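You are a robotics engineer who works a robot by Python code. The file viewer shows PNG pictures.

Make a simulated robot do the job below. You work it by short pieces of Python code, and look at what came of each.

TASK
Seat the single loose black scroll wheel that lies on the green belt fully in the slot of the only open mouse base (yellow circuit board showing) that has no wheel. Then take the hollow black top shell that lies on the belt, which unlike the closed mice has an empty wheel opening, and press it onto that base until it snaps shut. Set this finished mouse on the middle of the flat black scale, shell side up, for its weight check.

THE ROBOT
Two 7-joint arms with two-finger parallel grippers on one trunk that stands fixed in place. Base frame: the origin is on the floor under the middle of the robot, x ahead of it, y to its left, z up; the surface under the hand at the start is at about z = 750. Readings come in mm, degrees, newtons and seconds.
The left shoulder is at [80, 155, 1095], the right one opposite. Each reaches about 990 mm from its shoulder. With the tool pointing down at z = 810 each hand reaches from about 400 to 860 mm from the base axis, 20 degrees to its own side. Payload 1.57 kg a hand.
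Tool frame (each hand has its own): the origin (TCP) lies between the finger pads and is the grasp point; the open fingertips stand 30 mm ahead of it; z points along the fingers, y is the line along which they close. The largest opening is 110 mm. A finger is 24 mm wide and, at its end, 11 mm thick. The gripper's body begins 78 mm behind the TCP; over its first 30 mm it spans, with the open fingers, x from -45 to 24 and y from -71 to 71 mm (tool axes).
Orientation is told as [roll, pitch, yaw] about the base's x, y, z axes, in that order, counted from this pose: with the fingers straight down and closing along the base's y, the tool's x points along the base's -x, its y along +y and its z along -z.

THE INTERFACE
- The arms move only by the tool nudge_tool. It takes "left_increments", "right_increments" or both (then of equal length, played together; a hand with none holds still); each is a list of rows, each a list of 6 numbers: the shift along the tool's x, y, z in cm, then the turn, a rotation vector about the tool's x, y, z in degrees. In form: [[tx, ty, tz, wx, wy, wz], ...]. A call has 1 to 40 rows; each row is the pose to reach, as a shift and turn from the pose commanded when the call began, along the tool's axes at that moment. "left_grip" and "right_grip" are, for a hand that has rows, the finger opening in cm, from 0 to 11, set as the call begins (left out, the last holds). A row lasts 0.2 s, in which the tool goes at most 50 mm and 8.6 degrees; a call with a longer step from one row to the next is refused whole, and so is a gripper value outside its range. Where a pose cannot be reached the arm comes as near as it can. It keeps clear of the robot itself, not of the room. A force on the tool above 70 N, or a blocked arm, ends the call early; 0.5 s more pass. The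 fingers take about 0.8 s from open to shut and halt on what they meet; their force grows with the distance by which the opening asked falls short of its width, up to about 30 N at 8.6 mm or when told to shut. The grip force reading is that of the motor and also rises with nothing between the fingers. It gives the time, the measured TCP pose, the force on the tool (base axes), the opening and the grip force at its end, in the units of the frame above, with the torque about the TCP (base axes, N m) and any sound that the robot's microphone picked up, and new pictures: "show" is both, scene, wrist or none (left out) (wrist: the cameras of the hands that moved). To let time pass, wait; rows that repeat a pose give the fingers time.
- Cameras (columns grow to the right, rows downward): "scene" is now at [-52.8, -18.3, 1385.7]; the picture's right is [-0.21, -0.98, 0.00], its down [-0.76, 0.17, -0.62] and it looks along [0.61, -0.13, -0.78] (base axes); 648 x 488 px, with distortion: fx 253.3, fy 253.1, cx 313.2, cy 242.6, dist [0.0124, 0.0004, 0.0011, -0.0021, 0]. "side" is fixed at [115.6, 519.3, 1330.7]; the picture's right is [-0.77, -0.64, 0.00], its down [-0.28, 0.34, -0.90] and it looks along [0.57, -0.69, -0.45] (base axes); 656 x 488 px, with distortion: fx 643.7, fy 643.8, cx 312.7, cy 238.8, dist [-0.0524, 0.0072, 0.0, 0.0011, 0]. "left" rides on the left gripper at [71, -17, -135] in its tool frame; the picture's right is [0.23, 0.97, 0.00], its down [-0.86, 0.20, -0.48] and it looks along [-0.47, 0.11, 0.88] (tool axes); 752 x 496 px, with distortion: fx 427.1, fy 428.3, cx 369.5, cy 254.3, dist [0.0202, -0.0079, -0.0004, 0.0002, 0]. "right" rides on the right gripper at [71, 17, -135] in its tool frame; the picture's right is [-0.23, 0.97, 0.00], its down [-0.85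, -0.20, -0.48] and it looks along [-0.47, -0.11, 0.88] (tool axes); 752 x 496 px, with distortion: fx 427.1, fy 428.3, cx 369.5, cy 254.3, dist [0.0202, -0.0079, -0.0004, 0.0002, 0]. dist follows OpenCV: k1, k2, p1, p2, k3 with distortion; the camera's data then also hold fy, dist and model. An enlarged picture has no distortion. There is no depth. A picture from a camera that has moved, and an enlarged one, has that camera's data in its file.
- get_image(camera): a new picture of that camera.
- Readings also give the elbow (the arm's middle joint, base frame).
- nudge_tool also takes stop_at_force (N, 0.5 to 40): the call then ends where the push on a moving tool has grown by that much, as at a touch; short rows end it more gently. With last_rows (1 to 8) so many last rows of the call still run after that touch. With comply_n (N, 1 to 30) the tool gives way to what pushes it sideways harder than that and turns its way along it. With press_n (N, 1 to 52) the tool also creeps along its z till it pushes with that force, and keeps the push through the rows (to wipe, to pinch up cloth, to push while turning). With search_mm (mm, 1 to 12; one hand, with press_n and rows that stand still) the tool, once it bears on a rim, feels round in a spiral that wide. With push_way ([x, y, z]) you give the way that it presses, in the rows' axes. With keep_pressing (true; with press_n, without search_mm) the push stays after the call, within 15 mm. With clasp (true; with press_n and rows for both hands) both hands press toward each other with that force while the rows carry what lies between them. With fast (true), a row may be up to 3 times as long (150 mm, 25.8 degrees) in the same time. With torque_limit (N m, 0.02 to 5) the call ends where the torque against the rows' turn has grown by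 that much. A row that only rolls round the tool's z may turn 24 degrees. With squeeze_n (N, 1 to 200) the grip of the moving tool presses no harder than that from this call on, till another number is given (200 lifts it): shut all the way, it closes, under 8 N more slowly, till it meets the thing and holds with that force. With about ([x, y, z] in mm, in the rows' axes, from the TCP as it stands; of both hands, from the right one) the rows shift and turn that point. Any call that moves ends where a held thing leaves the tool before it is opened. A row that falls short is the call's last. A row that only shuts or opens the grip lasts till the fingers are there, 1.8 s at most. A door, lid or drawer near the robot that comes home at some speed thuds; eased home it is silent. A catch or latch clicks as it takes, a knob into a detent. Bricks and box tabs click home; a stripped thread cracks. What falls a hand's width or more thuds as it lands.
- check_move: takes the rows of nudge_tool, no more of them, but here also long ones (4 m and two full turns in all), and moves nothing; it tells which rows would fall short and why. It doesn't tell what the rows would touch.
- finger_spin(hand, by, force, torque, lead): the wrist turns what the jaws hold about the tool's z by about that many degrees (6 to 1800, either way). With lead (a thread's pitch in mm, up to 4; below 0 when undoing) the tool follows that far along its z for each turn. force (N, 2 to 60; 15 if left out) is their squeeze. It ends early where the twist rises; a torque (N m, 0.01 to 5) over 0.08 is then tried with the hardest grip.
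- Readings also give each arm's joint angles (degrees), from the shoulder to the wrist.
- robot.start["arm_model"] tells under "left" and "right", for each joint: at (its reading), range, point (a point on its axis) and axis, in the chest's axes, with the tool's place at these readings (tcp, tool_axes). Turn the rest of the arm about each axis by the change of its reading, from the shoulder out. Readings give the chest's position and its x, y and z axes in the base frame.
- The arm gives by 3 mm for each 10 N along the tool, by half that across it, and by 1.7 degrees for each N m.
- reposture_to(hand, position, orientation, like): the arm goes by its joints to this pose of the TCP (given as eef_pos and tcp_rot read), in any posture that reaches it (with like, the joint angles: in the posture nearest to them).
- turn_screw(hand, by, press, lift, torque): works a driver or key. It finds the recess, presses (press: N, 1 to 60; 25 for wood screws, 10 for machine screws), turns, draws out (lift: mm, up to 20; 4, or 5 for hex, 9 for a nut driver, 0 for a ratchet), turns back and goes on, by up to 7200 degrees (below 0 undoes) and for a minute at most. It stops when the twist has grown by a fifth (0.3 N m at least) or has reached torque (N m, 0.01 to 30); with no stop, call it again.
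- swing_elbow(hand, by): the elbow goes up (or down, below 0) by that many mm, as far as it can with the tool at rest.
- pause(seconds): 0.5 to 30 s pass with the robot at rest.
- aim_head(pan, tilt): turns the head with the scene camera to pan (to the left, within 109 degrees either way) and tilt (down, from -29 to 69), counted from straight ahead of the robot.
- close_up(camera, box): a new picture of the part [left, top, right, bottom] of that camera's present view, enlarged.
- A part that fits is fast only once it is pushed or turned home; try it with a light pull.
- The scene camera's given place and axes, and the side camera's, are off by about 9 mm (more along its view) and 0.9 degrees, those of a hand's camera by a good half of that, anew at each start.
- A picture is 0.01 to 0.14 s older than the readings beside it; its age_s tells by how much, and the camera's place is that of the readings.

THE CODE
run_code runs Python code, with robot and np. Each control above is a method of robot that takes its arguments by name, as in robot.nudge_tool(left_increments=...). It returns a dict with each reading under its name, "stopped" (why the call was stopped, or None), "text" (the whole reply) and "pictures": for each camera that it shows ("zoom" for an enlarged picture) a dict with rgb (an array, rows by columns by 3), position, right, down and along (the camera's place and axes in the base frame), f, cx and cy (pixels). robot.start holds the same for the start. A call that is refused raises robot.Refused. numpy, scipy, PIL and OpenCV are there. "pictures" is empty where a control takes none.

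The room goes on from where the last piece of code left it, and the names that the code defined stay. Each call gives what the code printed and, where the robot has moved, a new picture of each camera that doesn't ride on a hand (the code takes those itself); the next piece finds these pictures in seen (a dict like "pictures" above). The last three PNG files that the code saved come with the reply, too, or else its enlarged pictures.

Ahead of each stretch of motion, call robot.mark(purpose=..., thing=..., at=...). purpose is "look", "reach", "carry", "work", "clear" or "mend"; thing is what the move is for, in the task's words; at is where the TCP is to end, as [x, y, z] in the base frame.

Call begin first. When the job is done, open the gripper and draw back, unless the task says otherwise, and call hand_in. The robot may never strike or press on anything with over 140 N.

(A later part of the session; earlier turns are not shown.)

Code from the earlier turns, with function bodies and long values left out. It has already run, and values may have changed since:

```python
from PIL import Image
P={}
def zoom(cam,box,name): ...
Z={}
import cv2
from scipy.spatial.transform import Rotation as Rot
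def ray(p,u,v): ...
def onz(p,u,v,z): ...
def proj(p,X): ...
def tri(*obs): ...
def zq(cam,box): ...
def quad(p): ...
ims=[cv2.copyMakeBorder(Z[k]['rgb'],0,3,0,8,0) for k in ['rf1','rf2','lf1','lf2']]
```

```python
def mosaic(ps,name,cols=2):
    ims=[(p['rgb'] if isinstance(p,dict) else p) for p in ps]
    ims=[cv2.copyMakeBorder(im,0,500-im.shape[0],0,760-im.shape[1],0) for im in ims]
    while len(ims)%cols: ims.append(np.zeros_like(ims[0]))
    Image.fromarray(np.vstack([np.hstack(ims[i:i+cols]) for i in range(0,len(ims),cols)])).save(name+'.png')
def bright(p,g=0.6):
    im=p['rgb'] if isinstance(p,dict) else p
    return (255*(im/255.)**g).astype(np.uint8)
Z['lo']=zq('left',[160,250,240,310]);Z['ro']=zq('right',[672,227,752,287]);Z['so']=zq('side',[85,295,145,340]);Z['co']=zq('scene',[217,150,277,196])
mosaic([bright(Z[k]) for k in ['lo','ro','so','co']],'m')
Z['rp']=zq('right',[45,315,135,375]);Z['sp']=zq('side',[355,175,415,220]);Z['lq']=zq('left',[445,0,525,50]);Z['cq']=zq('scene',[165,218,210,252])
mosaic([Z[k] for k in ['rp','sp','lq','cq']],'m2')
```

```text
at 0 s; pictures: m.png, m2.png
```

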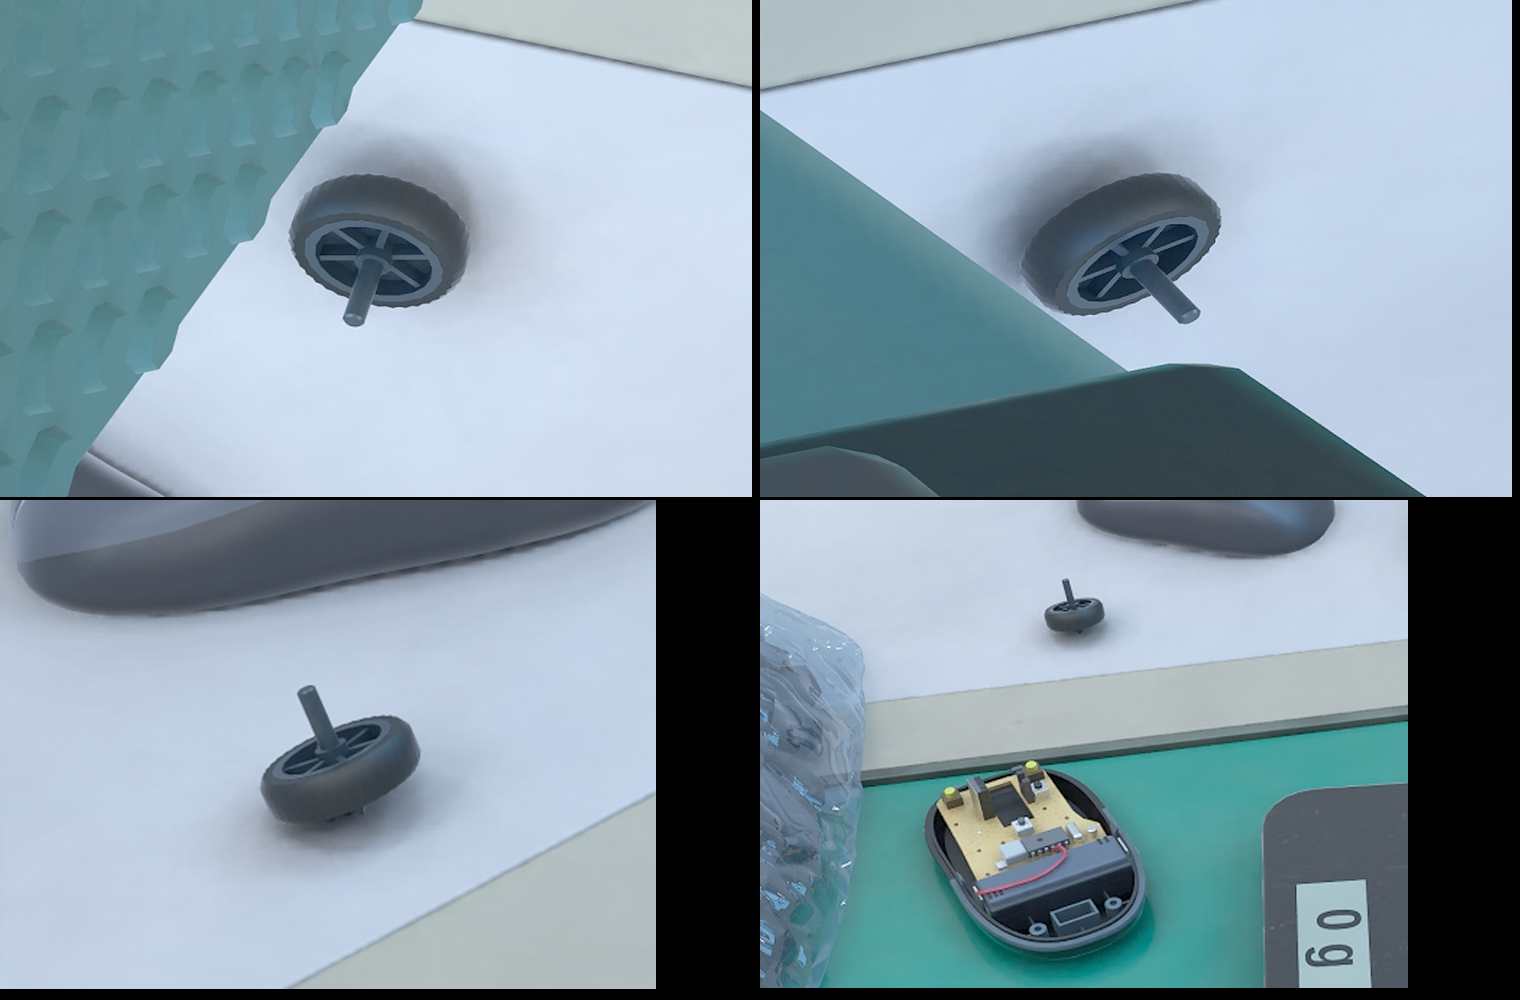

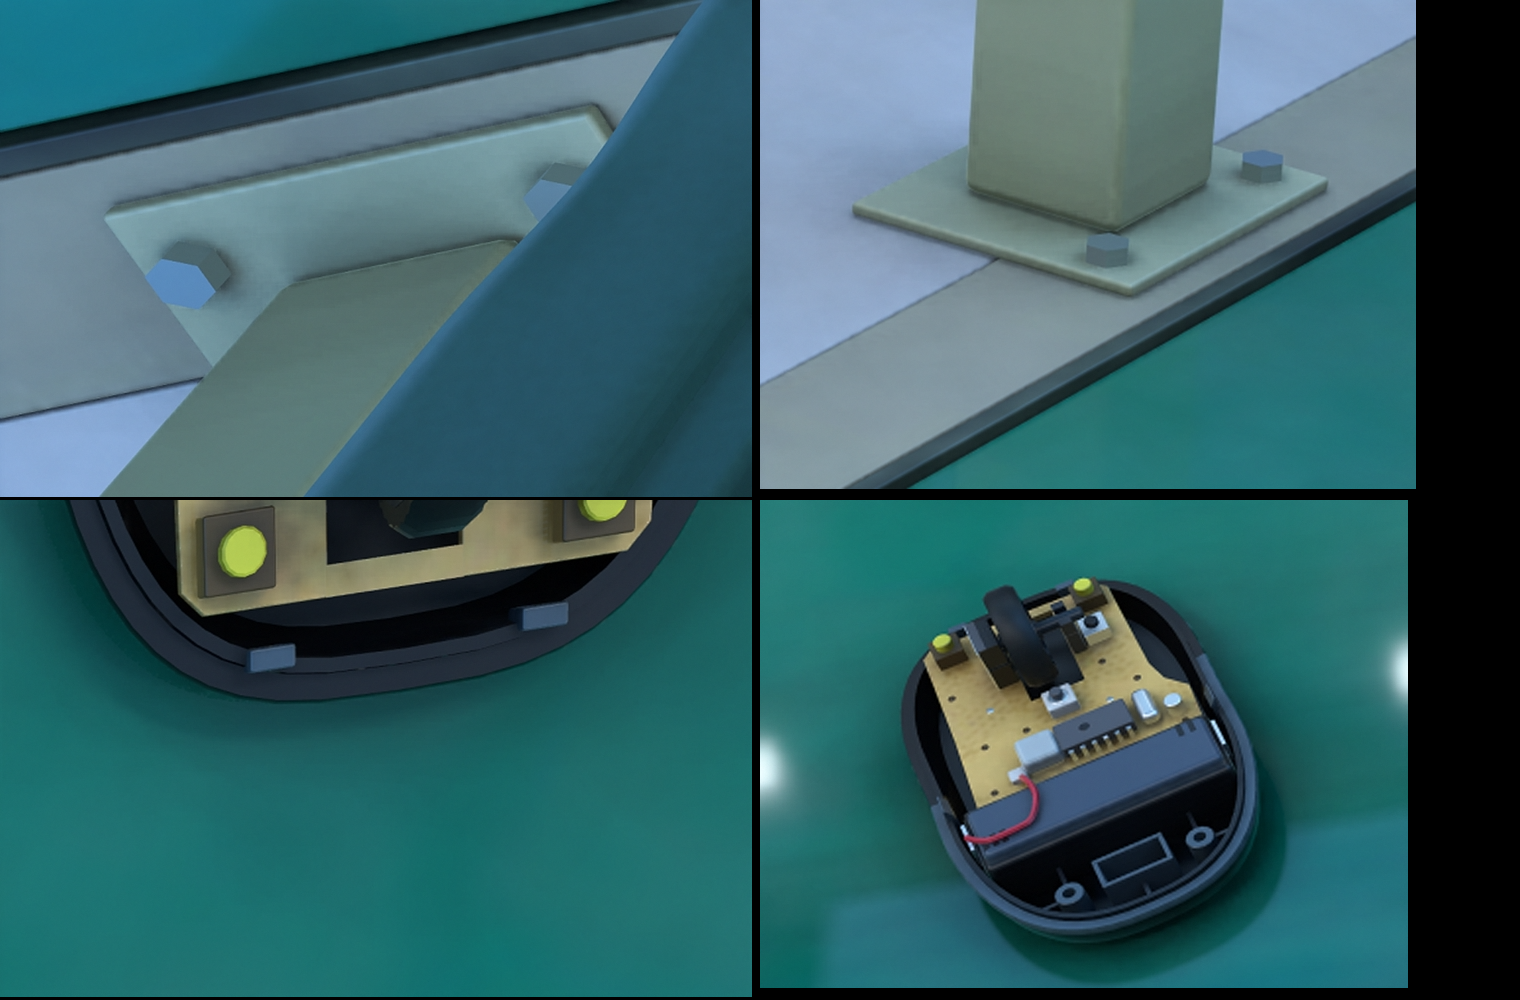

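```python
from scipy.optimize import least_squares
R0=np.diag([-1.,1,-1])
def rpy2R(a): return Rot.from_euler('xyz',a,degrees=True).as_matrix()@R0
def R2rpy(R): return Rot.from_matrix(R@R0).as_euler('xyz',degrees=True)
def pose(r,h): return np.array(r[h+'_eef_pos'],float),rpy2R(r[h+'_tcp_rot'])
ST={0:robot.start}
for p in list(Z.values())+list(P.values()): p['st']=0
def camR(p):
    M=np.stack([p['right'],p['down'],p['along']],1);U,_,Vt=np.linalg.svd(M);return U@Vt
def nrm(p,u,v):
    fy=p.get('fy',p['f'])
    if 'dist' in p:
        K=np.array([[p['f'],0,p['cx']],[0,fy,p['cy']],[0,0,1.]])
        return cv2.undistortPoints(np.array([[[u,v]]],float),K,np.array(p['dist'],float))[0,0]
    return np.array([(u-p['cx'])/p['f'],(v-p['cy'])/fy])
OBS=[]
def ob(p,name,u,v,s=1.5): OBS.append((p,name,nrm(p,u,v),max(s/p['f'],0.0002)))
# world points
for k,pts in {'ld':dict(Dnr=(251.5,35),Dnl=(402,88),Dfl=(377,451),Dfr=(237,404.5)),'rd':dict(Dnl=(463,54),Dfl=(395.5,435),Dfr=(256.5,455),Dnr=(313,77)),
  'sd':dict(Dfl=(138.5,195),Dfr=(253,135),Dnr=(500,292),Dnl=(384.5,357.5)),'cd':dict(Dfr=(367,148),Dnr=(376,317),Dnl=(270.5,325),Dfl=(265,155)),
  'lo':dict(O=(353.5,319.5)),'ro':dict(O=(430.5,317)),'so':dict(O=(306,190)),'co':dict(O=(306,81),LL=(190,290),LR=(271,264.5),BL=(278,430),BR=(353,404)),
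  'rp':dict(PB=(180,284)),'sp':dict(PB=(502,159)),'lq':dict(QR=(244,52)),'cq':dict(QR=(322.5,84)),
  'rw':dict(WL=(470,317),WS=(329,218)),'sw':dict(WL=(235,212),WS=(372,213)),
  'lb3':dict(LL=(526,374)),'sb2':dict(LL=(99,326),LR=(286,149)),'rb':dict(LR=(713,447),BR=(636,115)),
  'lb':dict(BR=(259,93),BL=(381,83)),'sb':dict(BL=(433.5,320.5),BR=(499.5,246))}.items():
    for n,uv in pts.items(): ob(Z[k],n,*uv)
# tool points
for k,h,pts in [('rf1','right',{(1,-1):(401,89),(-1,-1):(509,347)}),('rf2','right',{(1,1):(237,105),(-1,1):(258,398)}),
  ('lf1','left',{(1,-1):(510,109),(-1,-1):(493,402)}),('lf2','left',{(1,1):(329,101),(-1,1):(217,368)}),
  ('sfl','left',{(-1,-1):(470,291),(1,-1):(514,310),(1,1):(204,441)}),('sfr','right',{(-1,-1):(407,335),(1,-1):(472,350),(1,1):(256,443)}),
  ('cfl','left',{(1,1):(285,450),(-1,1):(292,421),(1,-1):(557,425)}),('cfr','right',{(1,1):(209,419),(1,-1):(468,395),(-1,-1):(449,372)})]:
    for s,uv in pts.items(): ob(Z[k],('F',h,s),*uv,s=4 if k[0] in 'rl' else 2)
for p,h,pts,sc in [(P['left'],'left',{-2:(118,708),-1:(450,764),1:(1154,885),2:(1413,931)},2),(P['right'],'right',{-2:(150,862),-1:(386,815),1:(1014,696),2:(1304,644)},2),
  (Z['sfl'],'left',{2:(190,61.5),1:(259,42)},1),(Z['sfr'],'right',{2:(332,19),1:(376,6)},1),
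  (Z['cfr'],'right',{2:(273,104),1:(328,100.5),-1:(463,91.5),-2:(517,87.5)},1),(Z['cfl'],'left',{2:(160,162.5),1:(221.5,158.5),-1:(365.5,148.5),-2:(423.5,144.5)},1)]:
    for s,(u,v) in pts.items(): ob(p,('S',h,s),(u+.5)/sc-.5,(v+.5)/sc-.5,s=1.2)
CAMS=['left','right','scene','side']
def BA(verbose=True,tool_sig=1.0):
    names=sorted({o[1] for o in OBS if isinstance(o[1],str)})
    X0=[]
    for n in names:
        A=np.zeros((3,3));b=np.zeros(3)
        for p,m,xy,s in OBS:
            if m==n:
                d=camR(p)@np.array([*xy,1]);d/=np.linalg.norm(d);M=np.eye(3)-np.outer(d,d);A+=M;b+=M@p['position']
        X0.append(np.linalg.solve(A,b))
    pre=[(p,n,xy,s,camR(p),(pose(ST[p['st']],n[1]) if not isinstance(n,str) else None)) for p,n,xy,s in OBS]
    x0=np.r_[np.zeros(24),[12,0.3,30,21,20,40,-75],np.zeros(6),np.ravel(X0)]
    def res(x,det=False):
        C={c:(x[6*i:6*i+3],Rot.from_rotvec(x[6*i+3:6*i+6],degrees=True).as_matrix()) for i,c in enumerate(CAMS)}
        g=x[24:31];to={'left':x[31:34],'right':x[34:37]};W=dict(zip(names,x[37:].reshape(-1,3)))
        out=[]
        for p,n,xy,s,Rc,tp in pre:
            if isinstance(n,str): X=W[n]
            else:
                if n[0]=='F': t=np.array([n[2][0]*g[0],n[2][1]*(ST[p['st']][n[1]+'_finger_gap']/2+g[1]),g[2]])
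                else: t=np.array([g[3],np.sign(n[2])*g[3+abs(n[2])],g[6]])
                X=tp[0]+to[n[1]]+tp[1]@t
            dt,dR=C[p['cam']];c=(Rc@dR).T@(X-p['position']-Rc@dt)
            out.append((c[:2]/c[2]-xy)/s)
        if det: return out,C,g,to,W
        pr=[x[6*i:6*i+6]/np.array([3,3,3,.35,.35,.35] if i<2 else [5,5,9,.55,.55,.55]) for i in range(4)]
        ex=[(g[0]-12)/.5,(g[1]-.3)/.5,(g[2]-30)/.5,*(x[31:37]/tool_sig),(W['WL'][2]-W['WS'][2])/.2,(W['LL'][2]-W['LR'][2])/.1,(W['BL'][2]-W['BR'][2])/.1]
        ex+=[(W[k][2]-W['Dnr'][2])/.1 for k in ['Dnl','Dfl','Dfr']]+[(W['QR'][2]-W['LR'][2])/.3]
        return np.r_[np.ravel(out),np.ravel(pr),ex]
    s=least_squares(res,x0,loss='soft_l1',f_scale=2)
    out,C,g,to,W=res(s.x,True)
    sd=np.sqrt(np.diag(np.linalg.inv(s.jac.T@s.jac)))
    if verbose:
        print('cost',s.cost,len(out)*2)
        for i,c in enumerate(CAMS): print(c,s.x[6*i:6*i+6],sd[6*i:6*i+6])
        print('g',g,to)
        for i,n in enumerate(names): print(n,W[n],sd[37+3*i:40+3*i])
        for o,e in zip(OBS,out):
            if np.abs(e).max()>2: print('big',o[0]['cam'],o[0]['st'],o[1],e)
    return C,g,W
CC,G,W=BA()
def cor(p):
    q=dict(p);dt,dR=CC[p['cam']];Rc=camR(p);q['position']=p['position']+Rc@dt;M=Rc@dR
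    q['right'],q['down'],q['along']=M.T;return q
```

```text
cost 31.315041629478483 162
left [-0.05 -1.84  8.73  0.08 -0.23 -0.37] [0.89 0.85 0.97 0.12 0.06 0.07]
right [-1.57  2.84 -0.73  0.6   0.57  0.56] [0.91 0.9  0.98 0.13 0.07 0.07]
scene [ 0.98  7.24  2.22 -0.35  1.07 -0.28] [1.59 1.9  2.1  0.12 0.09 0.08]
side [ 4.01 -3.87  6.51  0.17  1.   -0.19] [1.43 1.48 2.3  0.08 0.09 0.1 ]
g [ 11.52   0.57  29.89  23.03  25.09  45.75 -86.99] {'left': array([-0.37,  0.19,  1.01]), 'right': array([ 0.31,  0.21, -0.47])}
BL [708.74  61.91 760.47] [1.01 0.83 1.24]
BR [717.43  35.32 760.48] [1.   0.8  1.23]
Dfl [703.4  -28.51 769.54] [0.97 0.76 1.18]
Dfr [701.14 -52.24 769.53] [0.97 0.75 1.18]
Dnl [644.01 -22.85 769.52] [0.93 0.75 1.18]
Dnr [641.8  -46.6  769.52] [0.93 0.75 1.18]
LL [784.02  87.78 766.73] [1.05 0.85 1.24]
LR [793.5   58.32 766.71] [1.08 0.84 1.24]
O [897.96  38.61 773.36] [1.22 0.86 1.3 ]
PB [ 839.52 -728.27  762.25] [1.93 2.92 1.93]
QR [571.05 242.28 766.65] [0.98 1.07 1.24]
WL [ 805.57 -298.01  762.94] [1.17 1.02 1.28]
WS [ 789.56 -310.82  763.  ] [1.14 1.04 1.28]
big left 0 ('F', 'left', (-1, -1)) [-1.86  3.52]
at 0 s; pictures: none, as the robot has not moved
```

```python
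hd=np.radians(18.0)
RB=Rot.from_euler('z',hd).as_matrix(); OB=np.r_[(W['LL']+W['LR'])[:2]/2,751.3]
toB=lambda X:RB.T@(X-OB)
a,b=cor(Z['sb2']),cor(Z['lb3'])
for n,u,v in [('top front outer',(177,248),(419,346)),('top rear outer',(268,274),(392,229)),('bot rear outer',(279,374),(431,176)),('bot front outer',(189,350),(457,289)),('top rear inner',(289,245),(338,238)),('top front inner',(205,226),(363,344)),('ledge rear inner',(299,296),(355,207)),('bot rear inner',(305,342),(374,182)),('silver',(302,406),(457,114)),('hole',(195,423),(551,203)),('slot rear left',(371,361),(350,98))]:
    X,e=tri((a,*u),(b,*v));print(n,toB(X),e)
Z['rb2']=zq('right',[722,145,752,177]);Z['sb3']=zq('side',[140,345,156,357]);Z['rw2']=zq('right',[375,232,410,260]);Z['sw2']=zq('side',[292,251,311,268])
mosaic([bright(Z[k],.5) for k in ['rb2','sb3','rw2','sw2']],'m')
CMD={h:pose(robot.start,h) for h in ['left','right']}
def rel(h,pos,R,frm=None):
    p0,Rr=frm or CMD[h]
    return [*(Rr.T@(np.array(pos)-p0)/10),*Rot.from_matrix(Rr.T@R).as_rotvec(degrees=True)]
for y1,y2 in [(128.7,18),(-51.3,-162)]:
    rows=[rel('right',[780,-306,900],rpy2R([0,0,y1])),rel('right',[795,-306,799],rpy2R([0,0,y1])),rel('right',[790,-306,850],rpy2R([0,0,y1])),rel('right',[780,-100,850],rpy2R([0,0,(y1+y2)/2])),rel('right',[780,70,850],rpy2R([0,0,y2])),rel('right',[780,70,803],rpy2R([0,0,y2]))]
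    r=robot.check_move(right_increments=rows);print(r['text'])
```

```text
top front outer [-5.57  9.67 22.21] [0.06, 0.06]
top rear outer [-15.36   9.42  21.65] [0.24, 0.24]
bot rear outer [-15.5    9.65  10.09] [0.08, 0.08]
bot front outer [-5.74  9.86 10.37] [0.13, 0.13]
top rear inner [-15.02   5.19  22.07] [0.14, 0.14]
top front inner [-5.81  5.21 21.82] [0.11, 0.11]
ledge rear inner [-15.39   5.04  16.06] [0.07, 0.07]
bot rear inner [-15.57   5.2   10.78] [0.04, 0.04]
silver [-20.36  12.88   9.96] [0.0, 0.0]
hole [-12.36  18.82   9.92] [0.02, 0.02]
slot rear left [-22.45   4.57  10.  ] [0.09, 0.09]
every row is in reach
every row is in reach
at 0 s; pictures: scene, side, m.png
```

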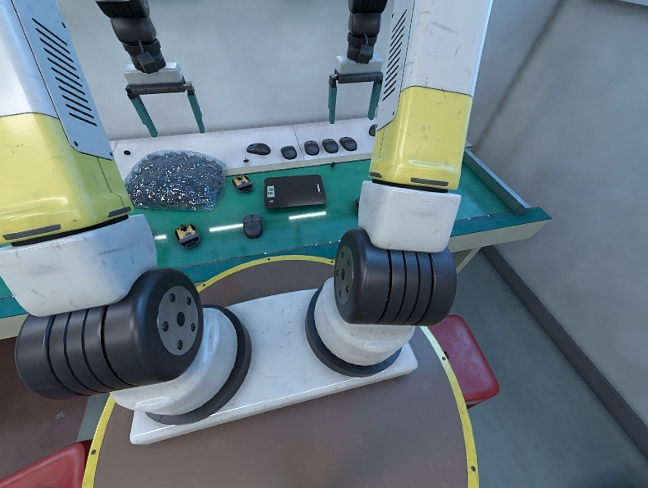

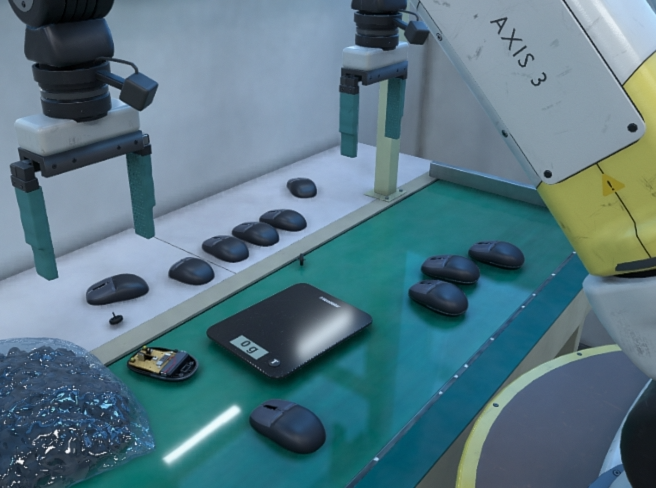

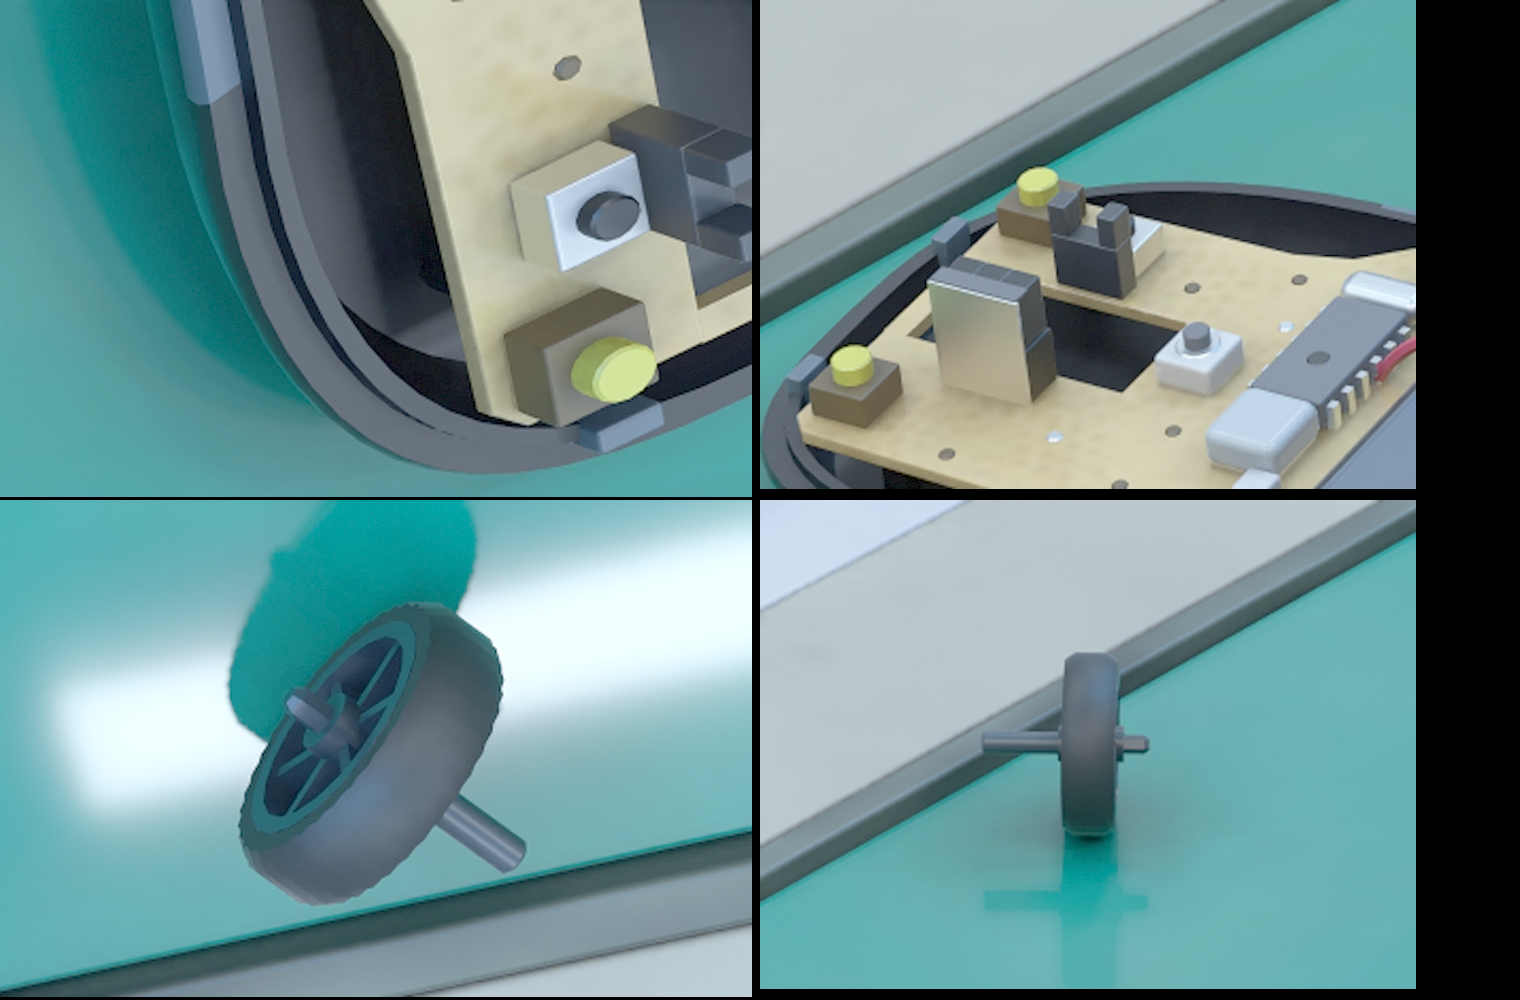

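```python
a,b=cor(Z['sb3']),cor(Z['rb2'])
for n,u,v in [('rear prong top',(355,208),(738,168)),('top rear outer',(374,238),(682,150)),('top rear inner',(361,252),(721,129)),('bot rear inner',(364,296),(649,105)),('bot rear outer',(376,283),(610,126)),('hole',(432,288),(567,68)),('LED',(278,180),(621,372))]:
    X,e=tri((a,*u),(b,*v));print(n,toB(X),e)
print('front outer top',toB(onz(b,697,250,767.3)),'front inner top',toB(onz(a,292,234,767.3)))
print('slot front right',toB(onz(b,698,307,761.3)),toB(onz(cor(Z['lb3']),277,393,761.3)),'front left',toB(onz(cor(Z['lb3']),416,384,761.3)))
print('front prong top',toB(onz(a,303,197,771.3)))
# wheel model fit from silhouettes
def up(p,box,k):
    l,t,r,b=box;return cv2.resize(bright(p,.5)[t:b,l:r],None,fx=k,fy=k,interpolation=cv2.INTER_CUBIC)
Image.fromarray(up(Z['sw2'],(200,130,420,440),3)).save('a.png')
s=cor(Z['sw2']);WC=np.array([795.4,-306.2,763]);print(s['f'],(WC-s['position'])@s['along'],(WC-s['position'])@s['along']/s['f'])
Z['sh']=zq('side',[240,390,336,462]);Z['ch']=zq('scene',[230,208,276,243]);Z['sc']=zq('side',[195,265,385,390]);Z['sm']=zq('side',[395,235,530,325])
mosaic([bright(Z[k],.6) for k in ['sh','ch','sc','sm']],'m')
```

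```text
rear prong top [-13.4   -9.59  19.57] [0.01, 0.01]
top rear outer [-14.37 -10.31  16.03] [0.31, 0.31]
top rear inner [-14.47  -7.94  15.99] [0.31, 0.31]
bot rear inner [-14.36  -7.97  10.5 ] [0.05, 0.05]
bot rear outer [-14.18 -10.29  10.41] [0.06, 0.06]
hole [-19.48 -11.9   10.17] [0.07, 0.07]
LED [ -0.09 -15.46  15.38] [0.0, 0.0]
front outer top [ -6.54 -10.35  16.  ] front inner top [-6.99 -7.75 16.  ]
slot front right [ 1.92 -7.03 10.  ] [ 2.04 -7.11 10.  ] front left [ 2.17  4.5  10.  ]
front prong top [-8.05 -8.77 20.  ]
9592.3 1203.5226920428643 0.12546758254463106
at 0 s; pictures: a.png, m.png
```

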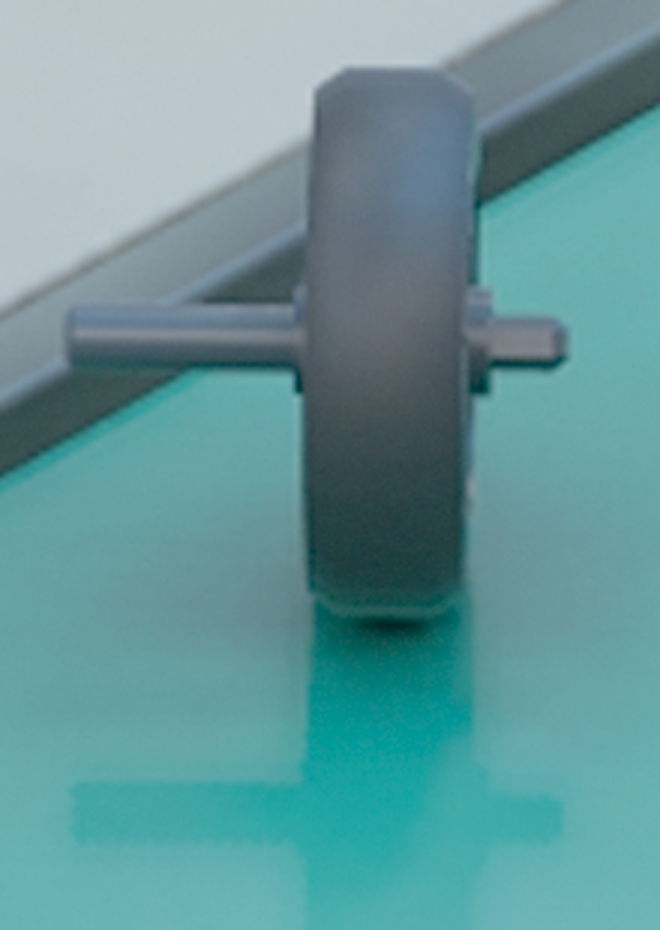

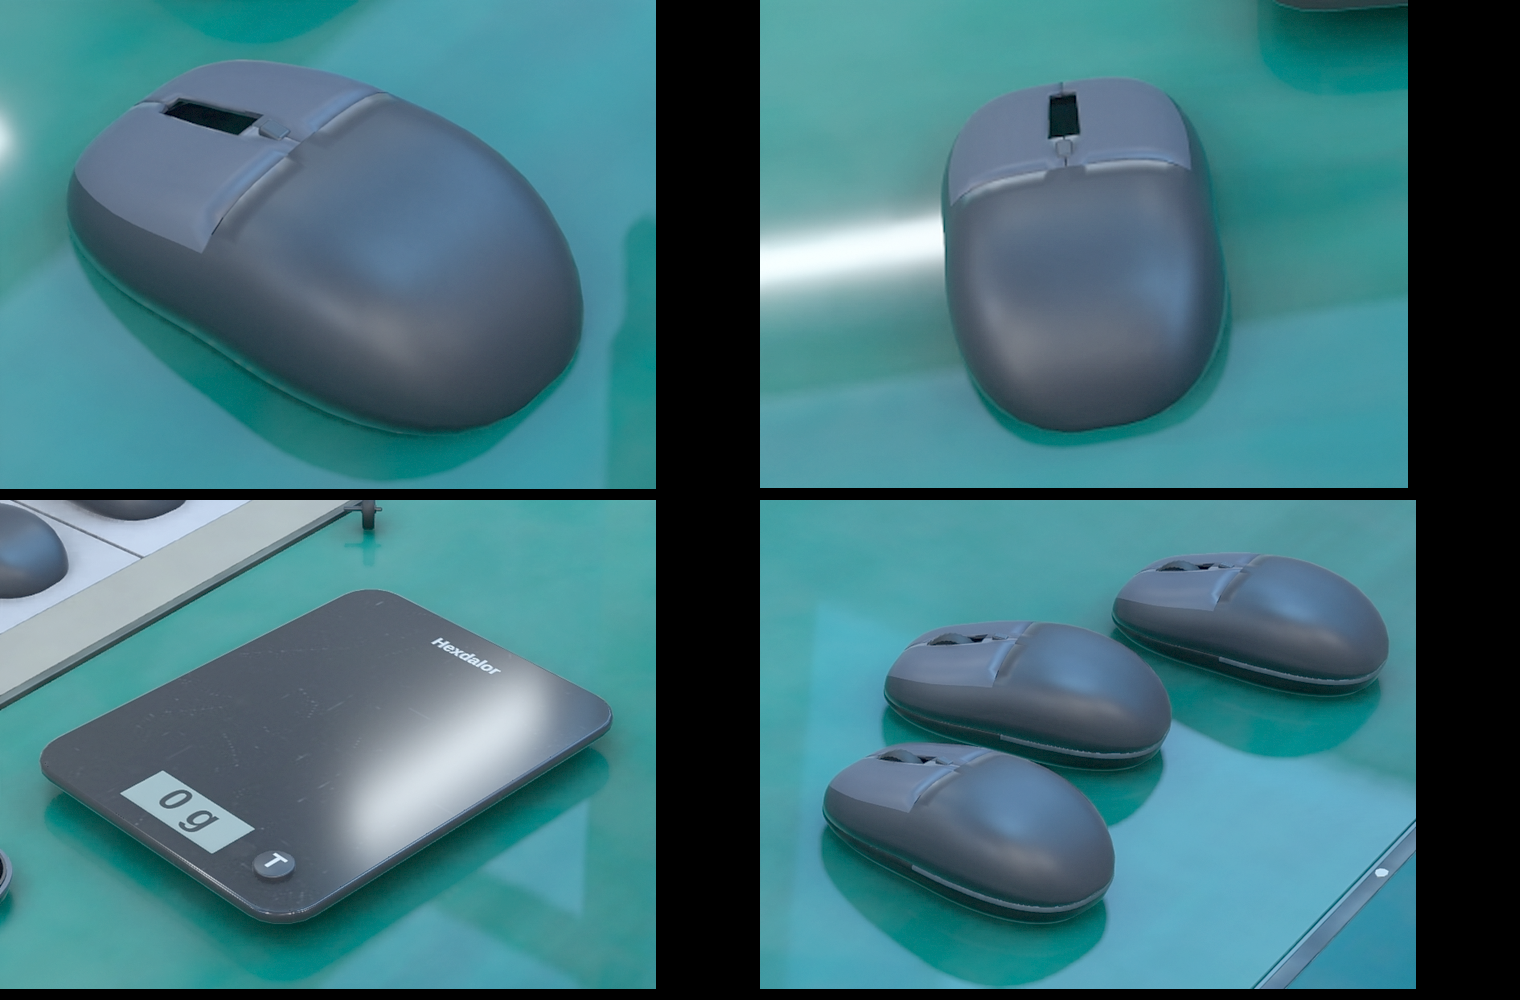

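```python
from scipy.interpolate import CubicSpline, PchipInterpolator
CMD={h:(pose(robot.start,h)[0],rpy2R([0,0,0])) for h in ['left','right']}
def path(h,wps,vmax=40,wmax=7.5,nmin=2):
    # wps: list of (pos, rpy); smooth path with eased speed
    p0,Rr=CMD[h]
    Q=np.array([np.r_[p0,R2rpy(Rr)]]+[np.r_[p,a] for p,a in wps],float)
    d=np.maximum(np.maximum(np.linalg.norm(np.diff(Q[:,:3],axis=0),axis=1)/vmax,np.linalg.norm(np.diff(Q[:,3:],axis=0),axis=1)/wmax),1e-3)
    s=np.r_[0,np.cumsum(d)];f=PchipInterpolator(s,Q)
    for n in range(nmin,41):
        v=np.minimum(1,np.minimum(np.arange(1,n+1),np.arange(n,0,-1))/3.5);t=np.cumsum(v)/v.sum()*s[-1]
        q=np.vstack([Q[0],f(t)])
        if np.linalg.norm(np.diff(q[:,:3],axis=0),axis=1).max()<=vmax*1.1 and np.linalg.norm(np.diff(q[:,3:],axis=0),axis=1).max()<=wmax*1.1: break
    return [rel(h,x[:3],rpy2R(x[3:])) for x in q[1:]]
CUR=0
def report(r,hs):
    global CUR
    CUR=max(ST)+1;ST[CUR]=r
    for h in hs: print(CUR,h,'t',r['time'],'pos',r[h+'_eef_pos'],'rot',r[h+'_tcp_rot'],'F',r[h+'_ft_force'],'T',r[h+'_torque'],'gap',r[h+'_finger_gap'],'grip',r[h+'_grasp_force'],'cmd',CMD[h][0],R2rpy(CMD[h][1]))
    ex=[l for l in r['text'].splitlines() if not l.startswith(('left_','right_','time','chest','head'))]
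    if r['stopped'] or ex: print('  stopped:',r['stopped'],ex)
def send(h,rows,grip=None,**kw):
    a={h+'_increments':[[float(x) for x in r] for r in rows]}
    if grip is not None: a[h+'_grip']=grip
    r=robot.nudge_tool(**a,**kw)
    p0,Rr=CMD[h];l=np.array(rows[-1],float)
    CMD[h]=(p0+Rr@l[:3]*10,Rr@Rot.from_rotvec(l[3:],degrees=True).as_matrix())
    if r['stopped'] or 'press_n' in kw or 'comply_n' in kw: CMD[h]=(pose(r,h)[0],CMD[h][1])
    report(r,[h]);return r
def go(h,wps,grip=None,vmax=40,wmax=7.5,nmin=2,hold=0,**kw):
    rows=path(h,wps,vmax,wmax,nmin);rows+=[rows[-1]]*hold
    return send(h,rows,grip,**kw)
def zq(cam,box):
    r=robot.close_up(camera=cam,box=[float(b) for b in box])
    p=dict(r['pictures']['zoom']); p['cam']=cam; p['st']=CUR
    return p
def img(cam):
    p=dict(robot.get_image(camera=cam)['pictures'][cam]);p['cam']=cam;p['st']=CUR;return p
def zat(cam,X,mm):
    p=img(cam);c=cor(p);u,v=proj(c,X)[0];dep=(np.array(X)-c['position'])@c['along']
    H,Wd=p['rgb'].shape[:2];w=mm/2*p['f']/dep;hh=w*H/Wd
    return zq(cam,[max(0,u-w),max(0,v-hh),min(Wd,u+w),min(H,v+hh)])
yw=128.7;Rg=rpy2R([0,0,yw])
PG=WC-Rg@np.array([6,0,35.5]);print(PG)
robot.mark(purpose='reach',thing='loose black scroll wheel',at=PG.tolist())
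r=go('right',[(PG+[-25,0,110],[0,0,yw*0.8]),(PG+[0,0,30],[0,0,yw])],grip=2.6)
P['r1']=img('right');Z['w1']=zat('right',WC+[0,0,8],70);Z['s1']=zat('side',WC+[0,0,20],110);Z['c1']=zat('scene',WC+[0,0,20],160)
mosaic([P['r1'],bright(Z['w1']),Z['s1'],Z['c1']],'m')
for h in ['left','right']:
    p=img(h);t,Rt=pose(r,h);print(h,t,Rt.T@(p['position']-t))
```

```text
[ 791.65 -301.52  798.5 ]
1 right t 4.9 pos [791.1, -299.7, 829.1] rot [0.1, -0.1, 128.7] F [0.0, -0.9, -0.2] T [0.0, 0.03, 0.02] gap 25.5 grip 0.1 cmd [ 791.65 -301.52  828.5 ] [  0.    0.  128.7]
  stopped: None ["right joints allow a turn about the tool's z of: [320.0, -40.0]"]
left [ 669.4  182.3 1042.3] [  70.8  -16.2 -138.2]
right [ 791.1 -299.7  829.1] [  70.72   18.51 -135.59]
at 5 s; pictures: scene, side, m.png
```

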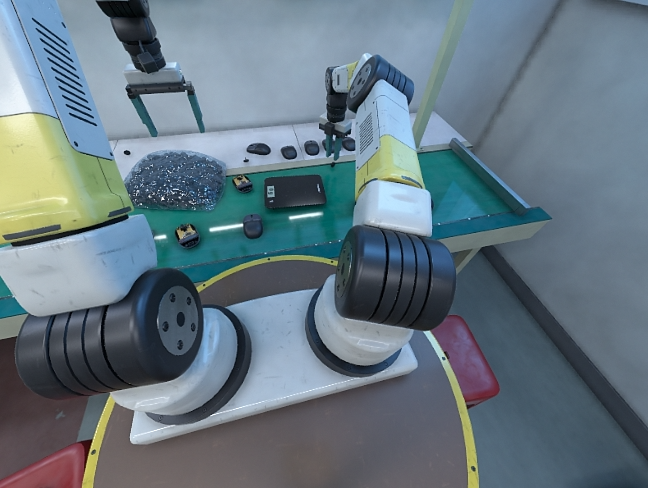

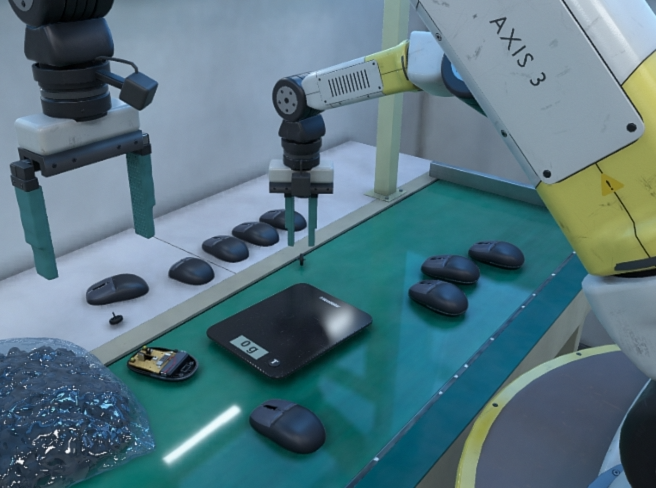

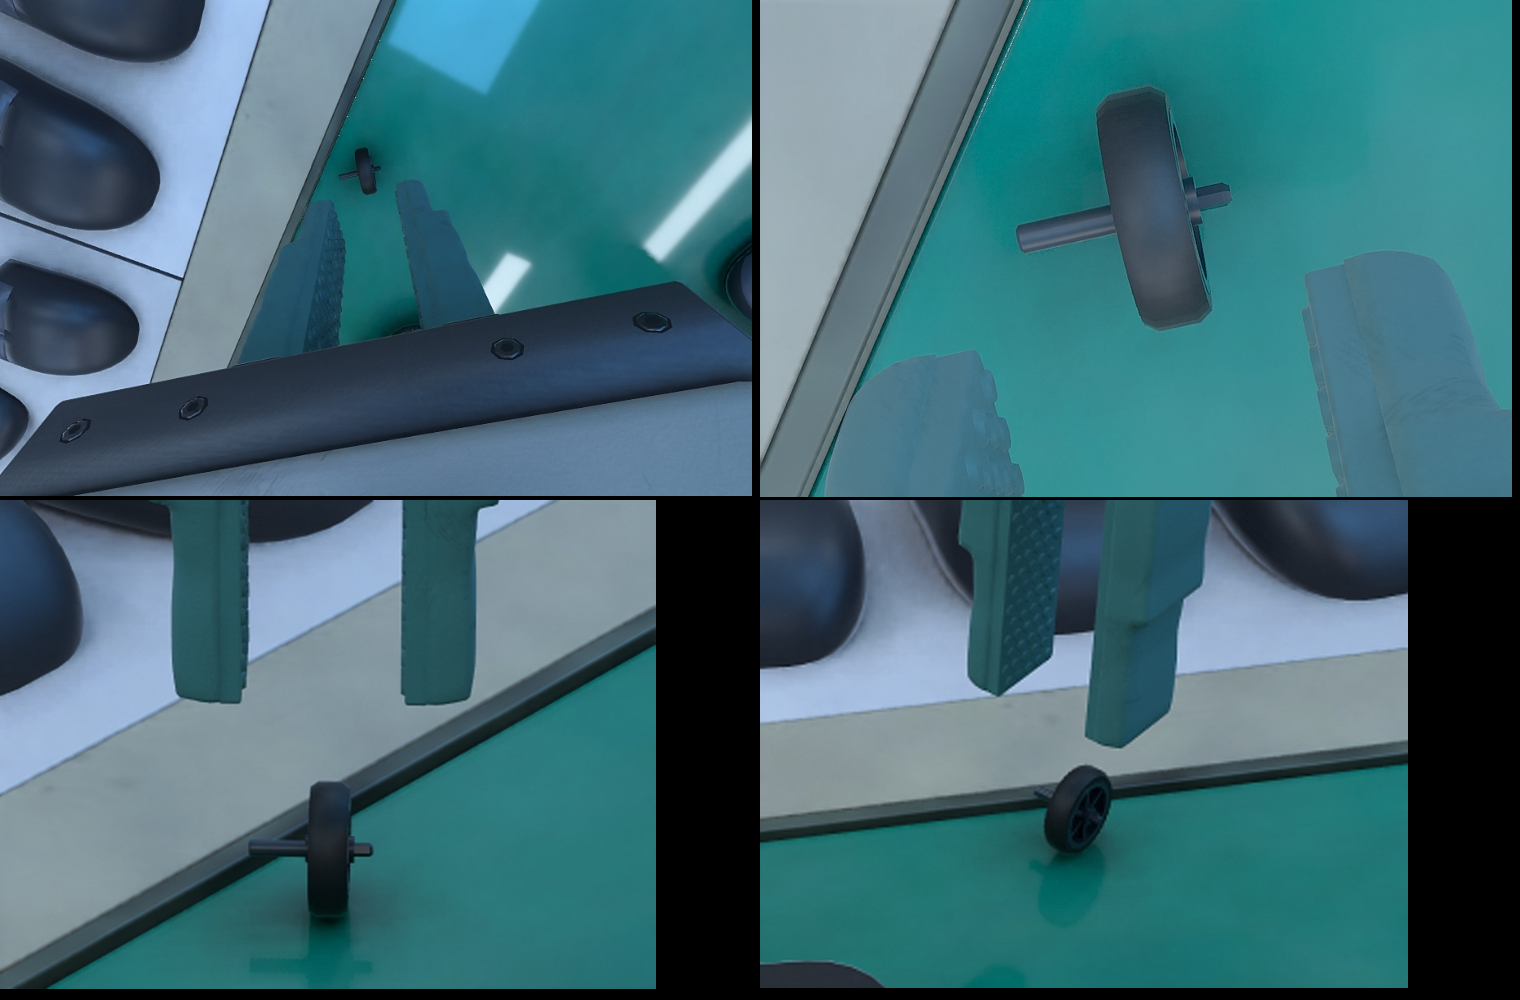

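```python
def mount(h):
    s=1 if h=='right' else -1
    M=np.array([[-0.22655*s,0.974,0],[-0.8555,-0.19875*s,-0.47815],[-0.4656,-0.10885*s,0.8783]]).T
    U,_,Vt=np.linalg.svd(M);return np.array([71.4,16.7*s,-134.7]),U@Vt
def tpose(p):
    t,M=mount(p['cam']);Rt=camR(p)@M.T;return p['position']-Rt@t,Rt
TP={(0,'left'):tpose(P['left']),(0,'right'):tpose(P['right']),(1,'right'):tpose(P['r1'])}
for k,v in TP.items(): print(k,v[0],R2rpy(v[1]))
ob(Z['w1'],'WL',260,240,2);ob(Z['w1'],'WS',470.5,193,2)
ob(Z['w1'],('F','right',(1,-1)),219,350,3);ob(Z['w1'],('F','right',(1,1)),544,273,3)
ob(Z['s1'],('F','right',(-1,-1)),241,203,1.5);ob(Z['s1'],('F','right',(-1,1)),405,205,1.5)
ob(Z['c1'],('F','right',(-1,-1)),239,196,1.5);ob(Z['c1'],('F','right',(1,-1)),292,155,1.5);ob(Z['c1'],('F','right',(-1,1)),325,237,1.5)
ob(Z['c1'],'WL',278,291,2)
def BA(verbose=True,tool_sig=.4):
    names=sorted({o[1] for o in OBS if isinstance(o[1],str)})
    X0=[]
    for n in names:
        A=np.zeros((3,3));b=np.zeros(3)
        for p,m,xy,s in OBS:
            if m==n:
                d=camR(p)@np.array([*xy,1]);d/=np.linalg.norm(d);M=np.eye(3)-np.outer(d,d);A+=M;b+=M@p['position']
        X0.append(np.linalg.solve(A,b))
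    pre=[(p,n,xy,s,camR(p),(TP[p['st'],n[1]] if not isinstance(n,str) else None)) for p,n,xy,s in OBS]
    x0=np.r_[np.zeros(24),[12,0.3,30,23,25,45,-87],np.zeros(6),np.ravel(X0)]
    def res(x,det=False):
        C={c:(x[6*i:6*i+3],Rot.from_rotvec(x[6*i+3:6*i+6],degrees=True).as_matrix()) for i,c in enumerate(CAMS)}
        g=x[24:31];to={'left':x[31:34],'right':x[34:37]};W=dict(zip(names,x[37:].reshape(-1,3)))
        out=[]
        for p,n,xy,s,Rc,tp in pre:
            if isinstance(n,str): X=W[n]
            else:
                if n[0]=='F': t=np.array([n[2][0]*g[0],n[2][1]*(ST[p['st']][n[1]+'_finger_gap']/2+g[1]),g[2]])
                else: t=np.array([g[3],np.sign(n[2])*g[3+abs(n[2])],g[6]])
                X=tp[0]+tp[1]@(t+to[n[1]])
            dt,dR=C[p['cam']];c=(Rc@dR).T@(X-p['position']-Rc@dt)
            out.append((c[:2]/c[2]-xy)/s)
        if det: return out,C,g,to,W
        pr=[x[6*i:6*i+6]/np.array([3,3,5,.4,.4,.4] if i<2 else [5,5,9,.7,.7,.7]) for i in range(4)]
        ex=[(g[0]-12)/.5,(g[1]-.3)/.5,(g[2]-30)/.5,*(x[31:37]/tool_sig),(W['WL'][2]-W['WS'][2])/.2,(W['LL'][2]-W['LR'][2])/.1,(W['BL'][2]-W['BR'][2])/.1]
        ex+=[(W[k][2]-W['Dnr'][2])/.1 for k in ['Dnl','Dfl','Dfr']]+[(W['QR'][2]-W['LR'][2])/.3]
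        return np.r_[np.ravel(out),np.ravel(pr),ex]
    s=least_squares(res,x0,loss='soft_l1',f_scale=2)
    out,C,g,to,W=res(s.x,True)
    sd=np.sqrt(np.diag(np.linalg.inv(s.jac.T@s.jac)))
    if verbose:
        print('cost',s.cost,len(out)*2)
        for i,c in enumerate(CAMS): print(c,s.x[6*i:6*i+6],sd[6*i:6*i+6])
        print('g',g,to)
        for i,n in enumerate(names): print(n,W[n],sd[37+3*i:40+3*i])
        for o,e in zip(OBS,out):
            if np.abs(e).max()>2: print('big',o[0]['cam'],o[0]['st'],o[1],e)
    return C,g,W
CC,G,W=BA()
ax=W['WS']-W['WL'];L=np.linalg.norm(ax);ax/=L;WC=(W['WS']+W['WL'])/2+ax*3.02
t,Rt=TP[1,'right'];print(L,WC,np.degrees(np.arctan2(ax[1],ax[0]))+270,'in tool',Rt.T@(WC-t))
```

```text
(0, 'left') [ 669.61  183.06 1045.41] [ 0.04 -0.   -0.02]
(0, 'right') [ 650.47 -301.62 1045.79] [-0.    0.01 -0.02]
(1, 'right') [ 789.64 -300.39  829.86] [  0.01   0.03 128.68]
cost 36.51964503240837 182
left [-0.08 -0.2   7.47  0.2  -0.2  -0.27] [0.4  0.57 0.77 0.09 0.05 0.06]
right [-2.66  3.86 -1.8   0.71  0.57  0.62] [0.31 0.65 0.77 0.1  0.05 0.06]
scene [ 1.45  5.49 -1.14 -0.49  1.06 -0.22] [1.23 1.48 0.92 0.09 0.07 0.07]
side [ 3.06 -6.37  3.89  0.07  1.08 -0.2 ] [1.06 1.25 1.02 0.06 0.06 0.08]
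g [ 11.56   0.75  30.02  22.96  25.14  45.85 -87.3 ] {'left': array([ 0.13, -0.14,  1.03]), 'right': array([ 0.51, -0.69, -0.98])}
BL [708.84  62.02 760.83] [0.51 0.4  0.81]
BR [717.5   35.33 760.84] [0.45 0.36 0.81]
Dfl [703.37 -28.66 769.92] [0.39 0.3  0.78]
Dfr [701.07 -52.45 769.91] [0.37 0.29 0.78]
Dnl [643.85 -22.94 769.92] [0.36 0.3  0.78]
Dnr [641.6  -46.76 769.91] [0.34 0.29 0.78]
LL [784.33  87.88 767.07] [0.49 0.37 0.8 ]
LR [793.77  58.32 767.05] [0.51 0.38 0.8 ]
O [898.53  38.44 773.44] [0.53 0.39 0.84]
PB [ 839.   -730.22  761.9 ] [1.01 1.66 1.4 ]
QR [570.95 243.13 767.13] [0.53 0.49 0.84]
WL [ 805.56 -299.01  762.93] [0.28 0.25 0.81]
WS [ 789.31 -311.84  763.05] [0.27 0.24 0.81]
big left 0 ('F', 'left', (-1, -1)) [-1.91  3.32]
20.699139241781932 [ 795.06 -307.29  763.  ] 128.29767356112518 in tool [ 8.74  0.07 66.86]
at 5 s; pictures: none, as the robot has not moved
```

```python
p0,Rr=CMD['right']
r=go('right',[(p0+Rr@np.array([2.2,0.8,32.3]),[0,0,128.4])],vmax=12)
P['r2']=img('right');TP[CUR,'right']=tpose(P['r2']);t,Rt=TP[CUR,'right'];print(t,R2rpy(Rt),Rt.T@(WC-t)-[.51,-.69,-.98])
Z['w2']=zat('right',WC+[0,0,3],50);Z['s2']=zat('side',WC+[0,0,5],80);Z['c2']=zat('scene',WC+[0,0,5],100);Z['l2']=img('left')
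mosaic([P['r2'],bright(Z['w2']),bright(Z['s2']),bright(Z['c2'])],'m')
```

```text
2 right t 6.1 pos [791.3, -303.5, 793.5] rot [0.1, -0.1, 128.7] F [-0.4, 0.6, -0.6] T [0.03, 0.0, 0.02] gap 25.5 grip 0.1 cmd [ 792.4  -303.73  796.2 ] [  0.    0.  128.4]
  stopped: None ["right joints allow a turn about the tool's z of: [320.0, -40.0]"]
[ 792.21 -303.65  795.44] [ -0.01  -0.03 128.66] [ 4.13  0.74 33.41]
at 6 s; pictures: scene, side, m.png
```

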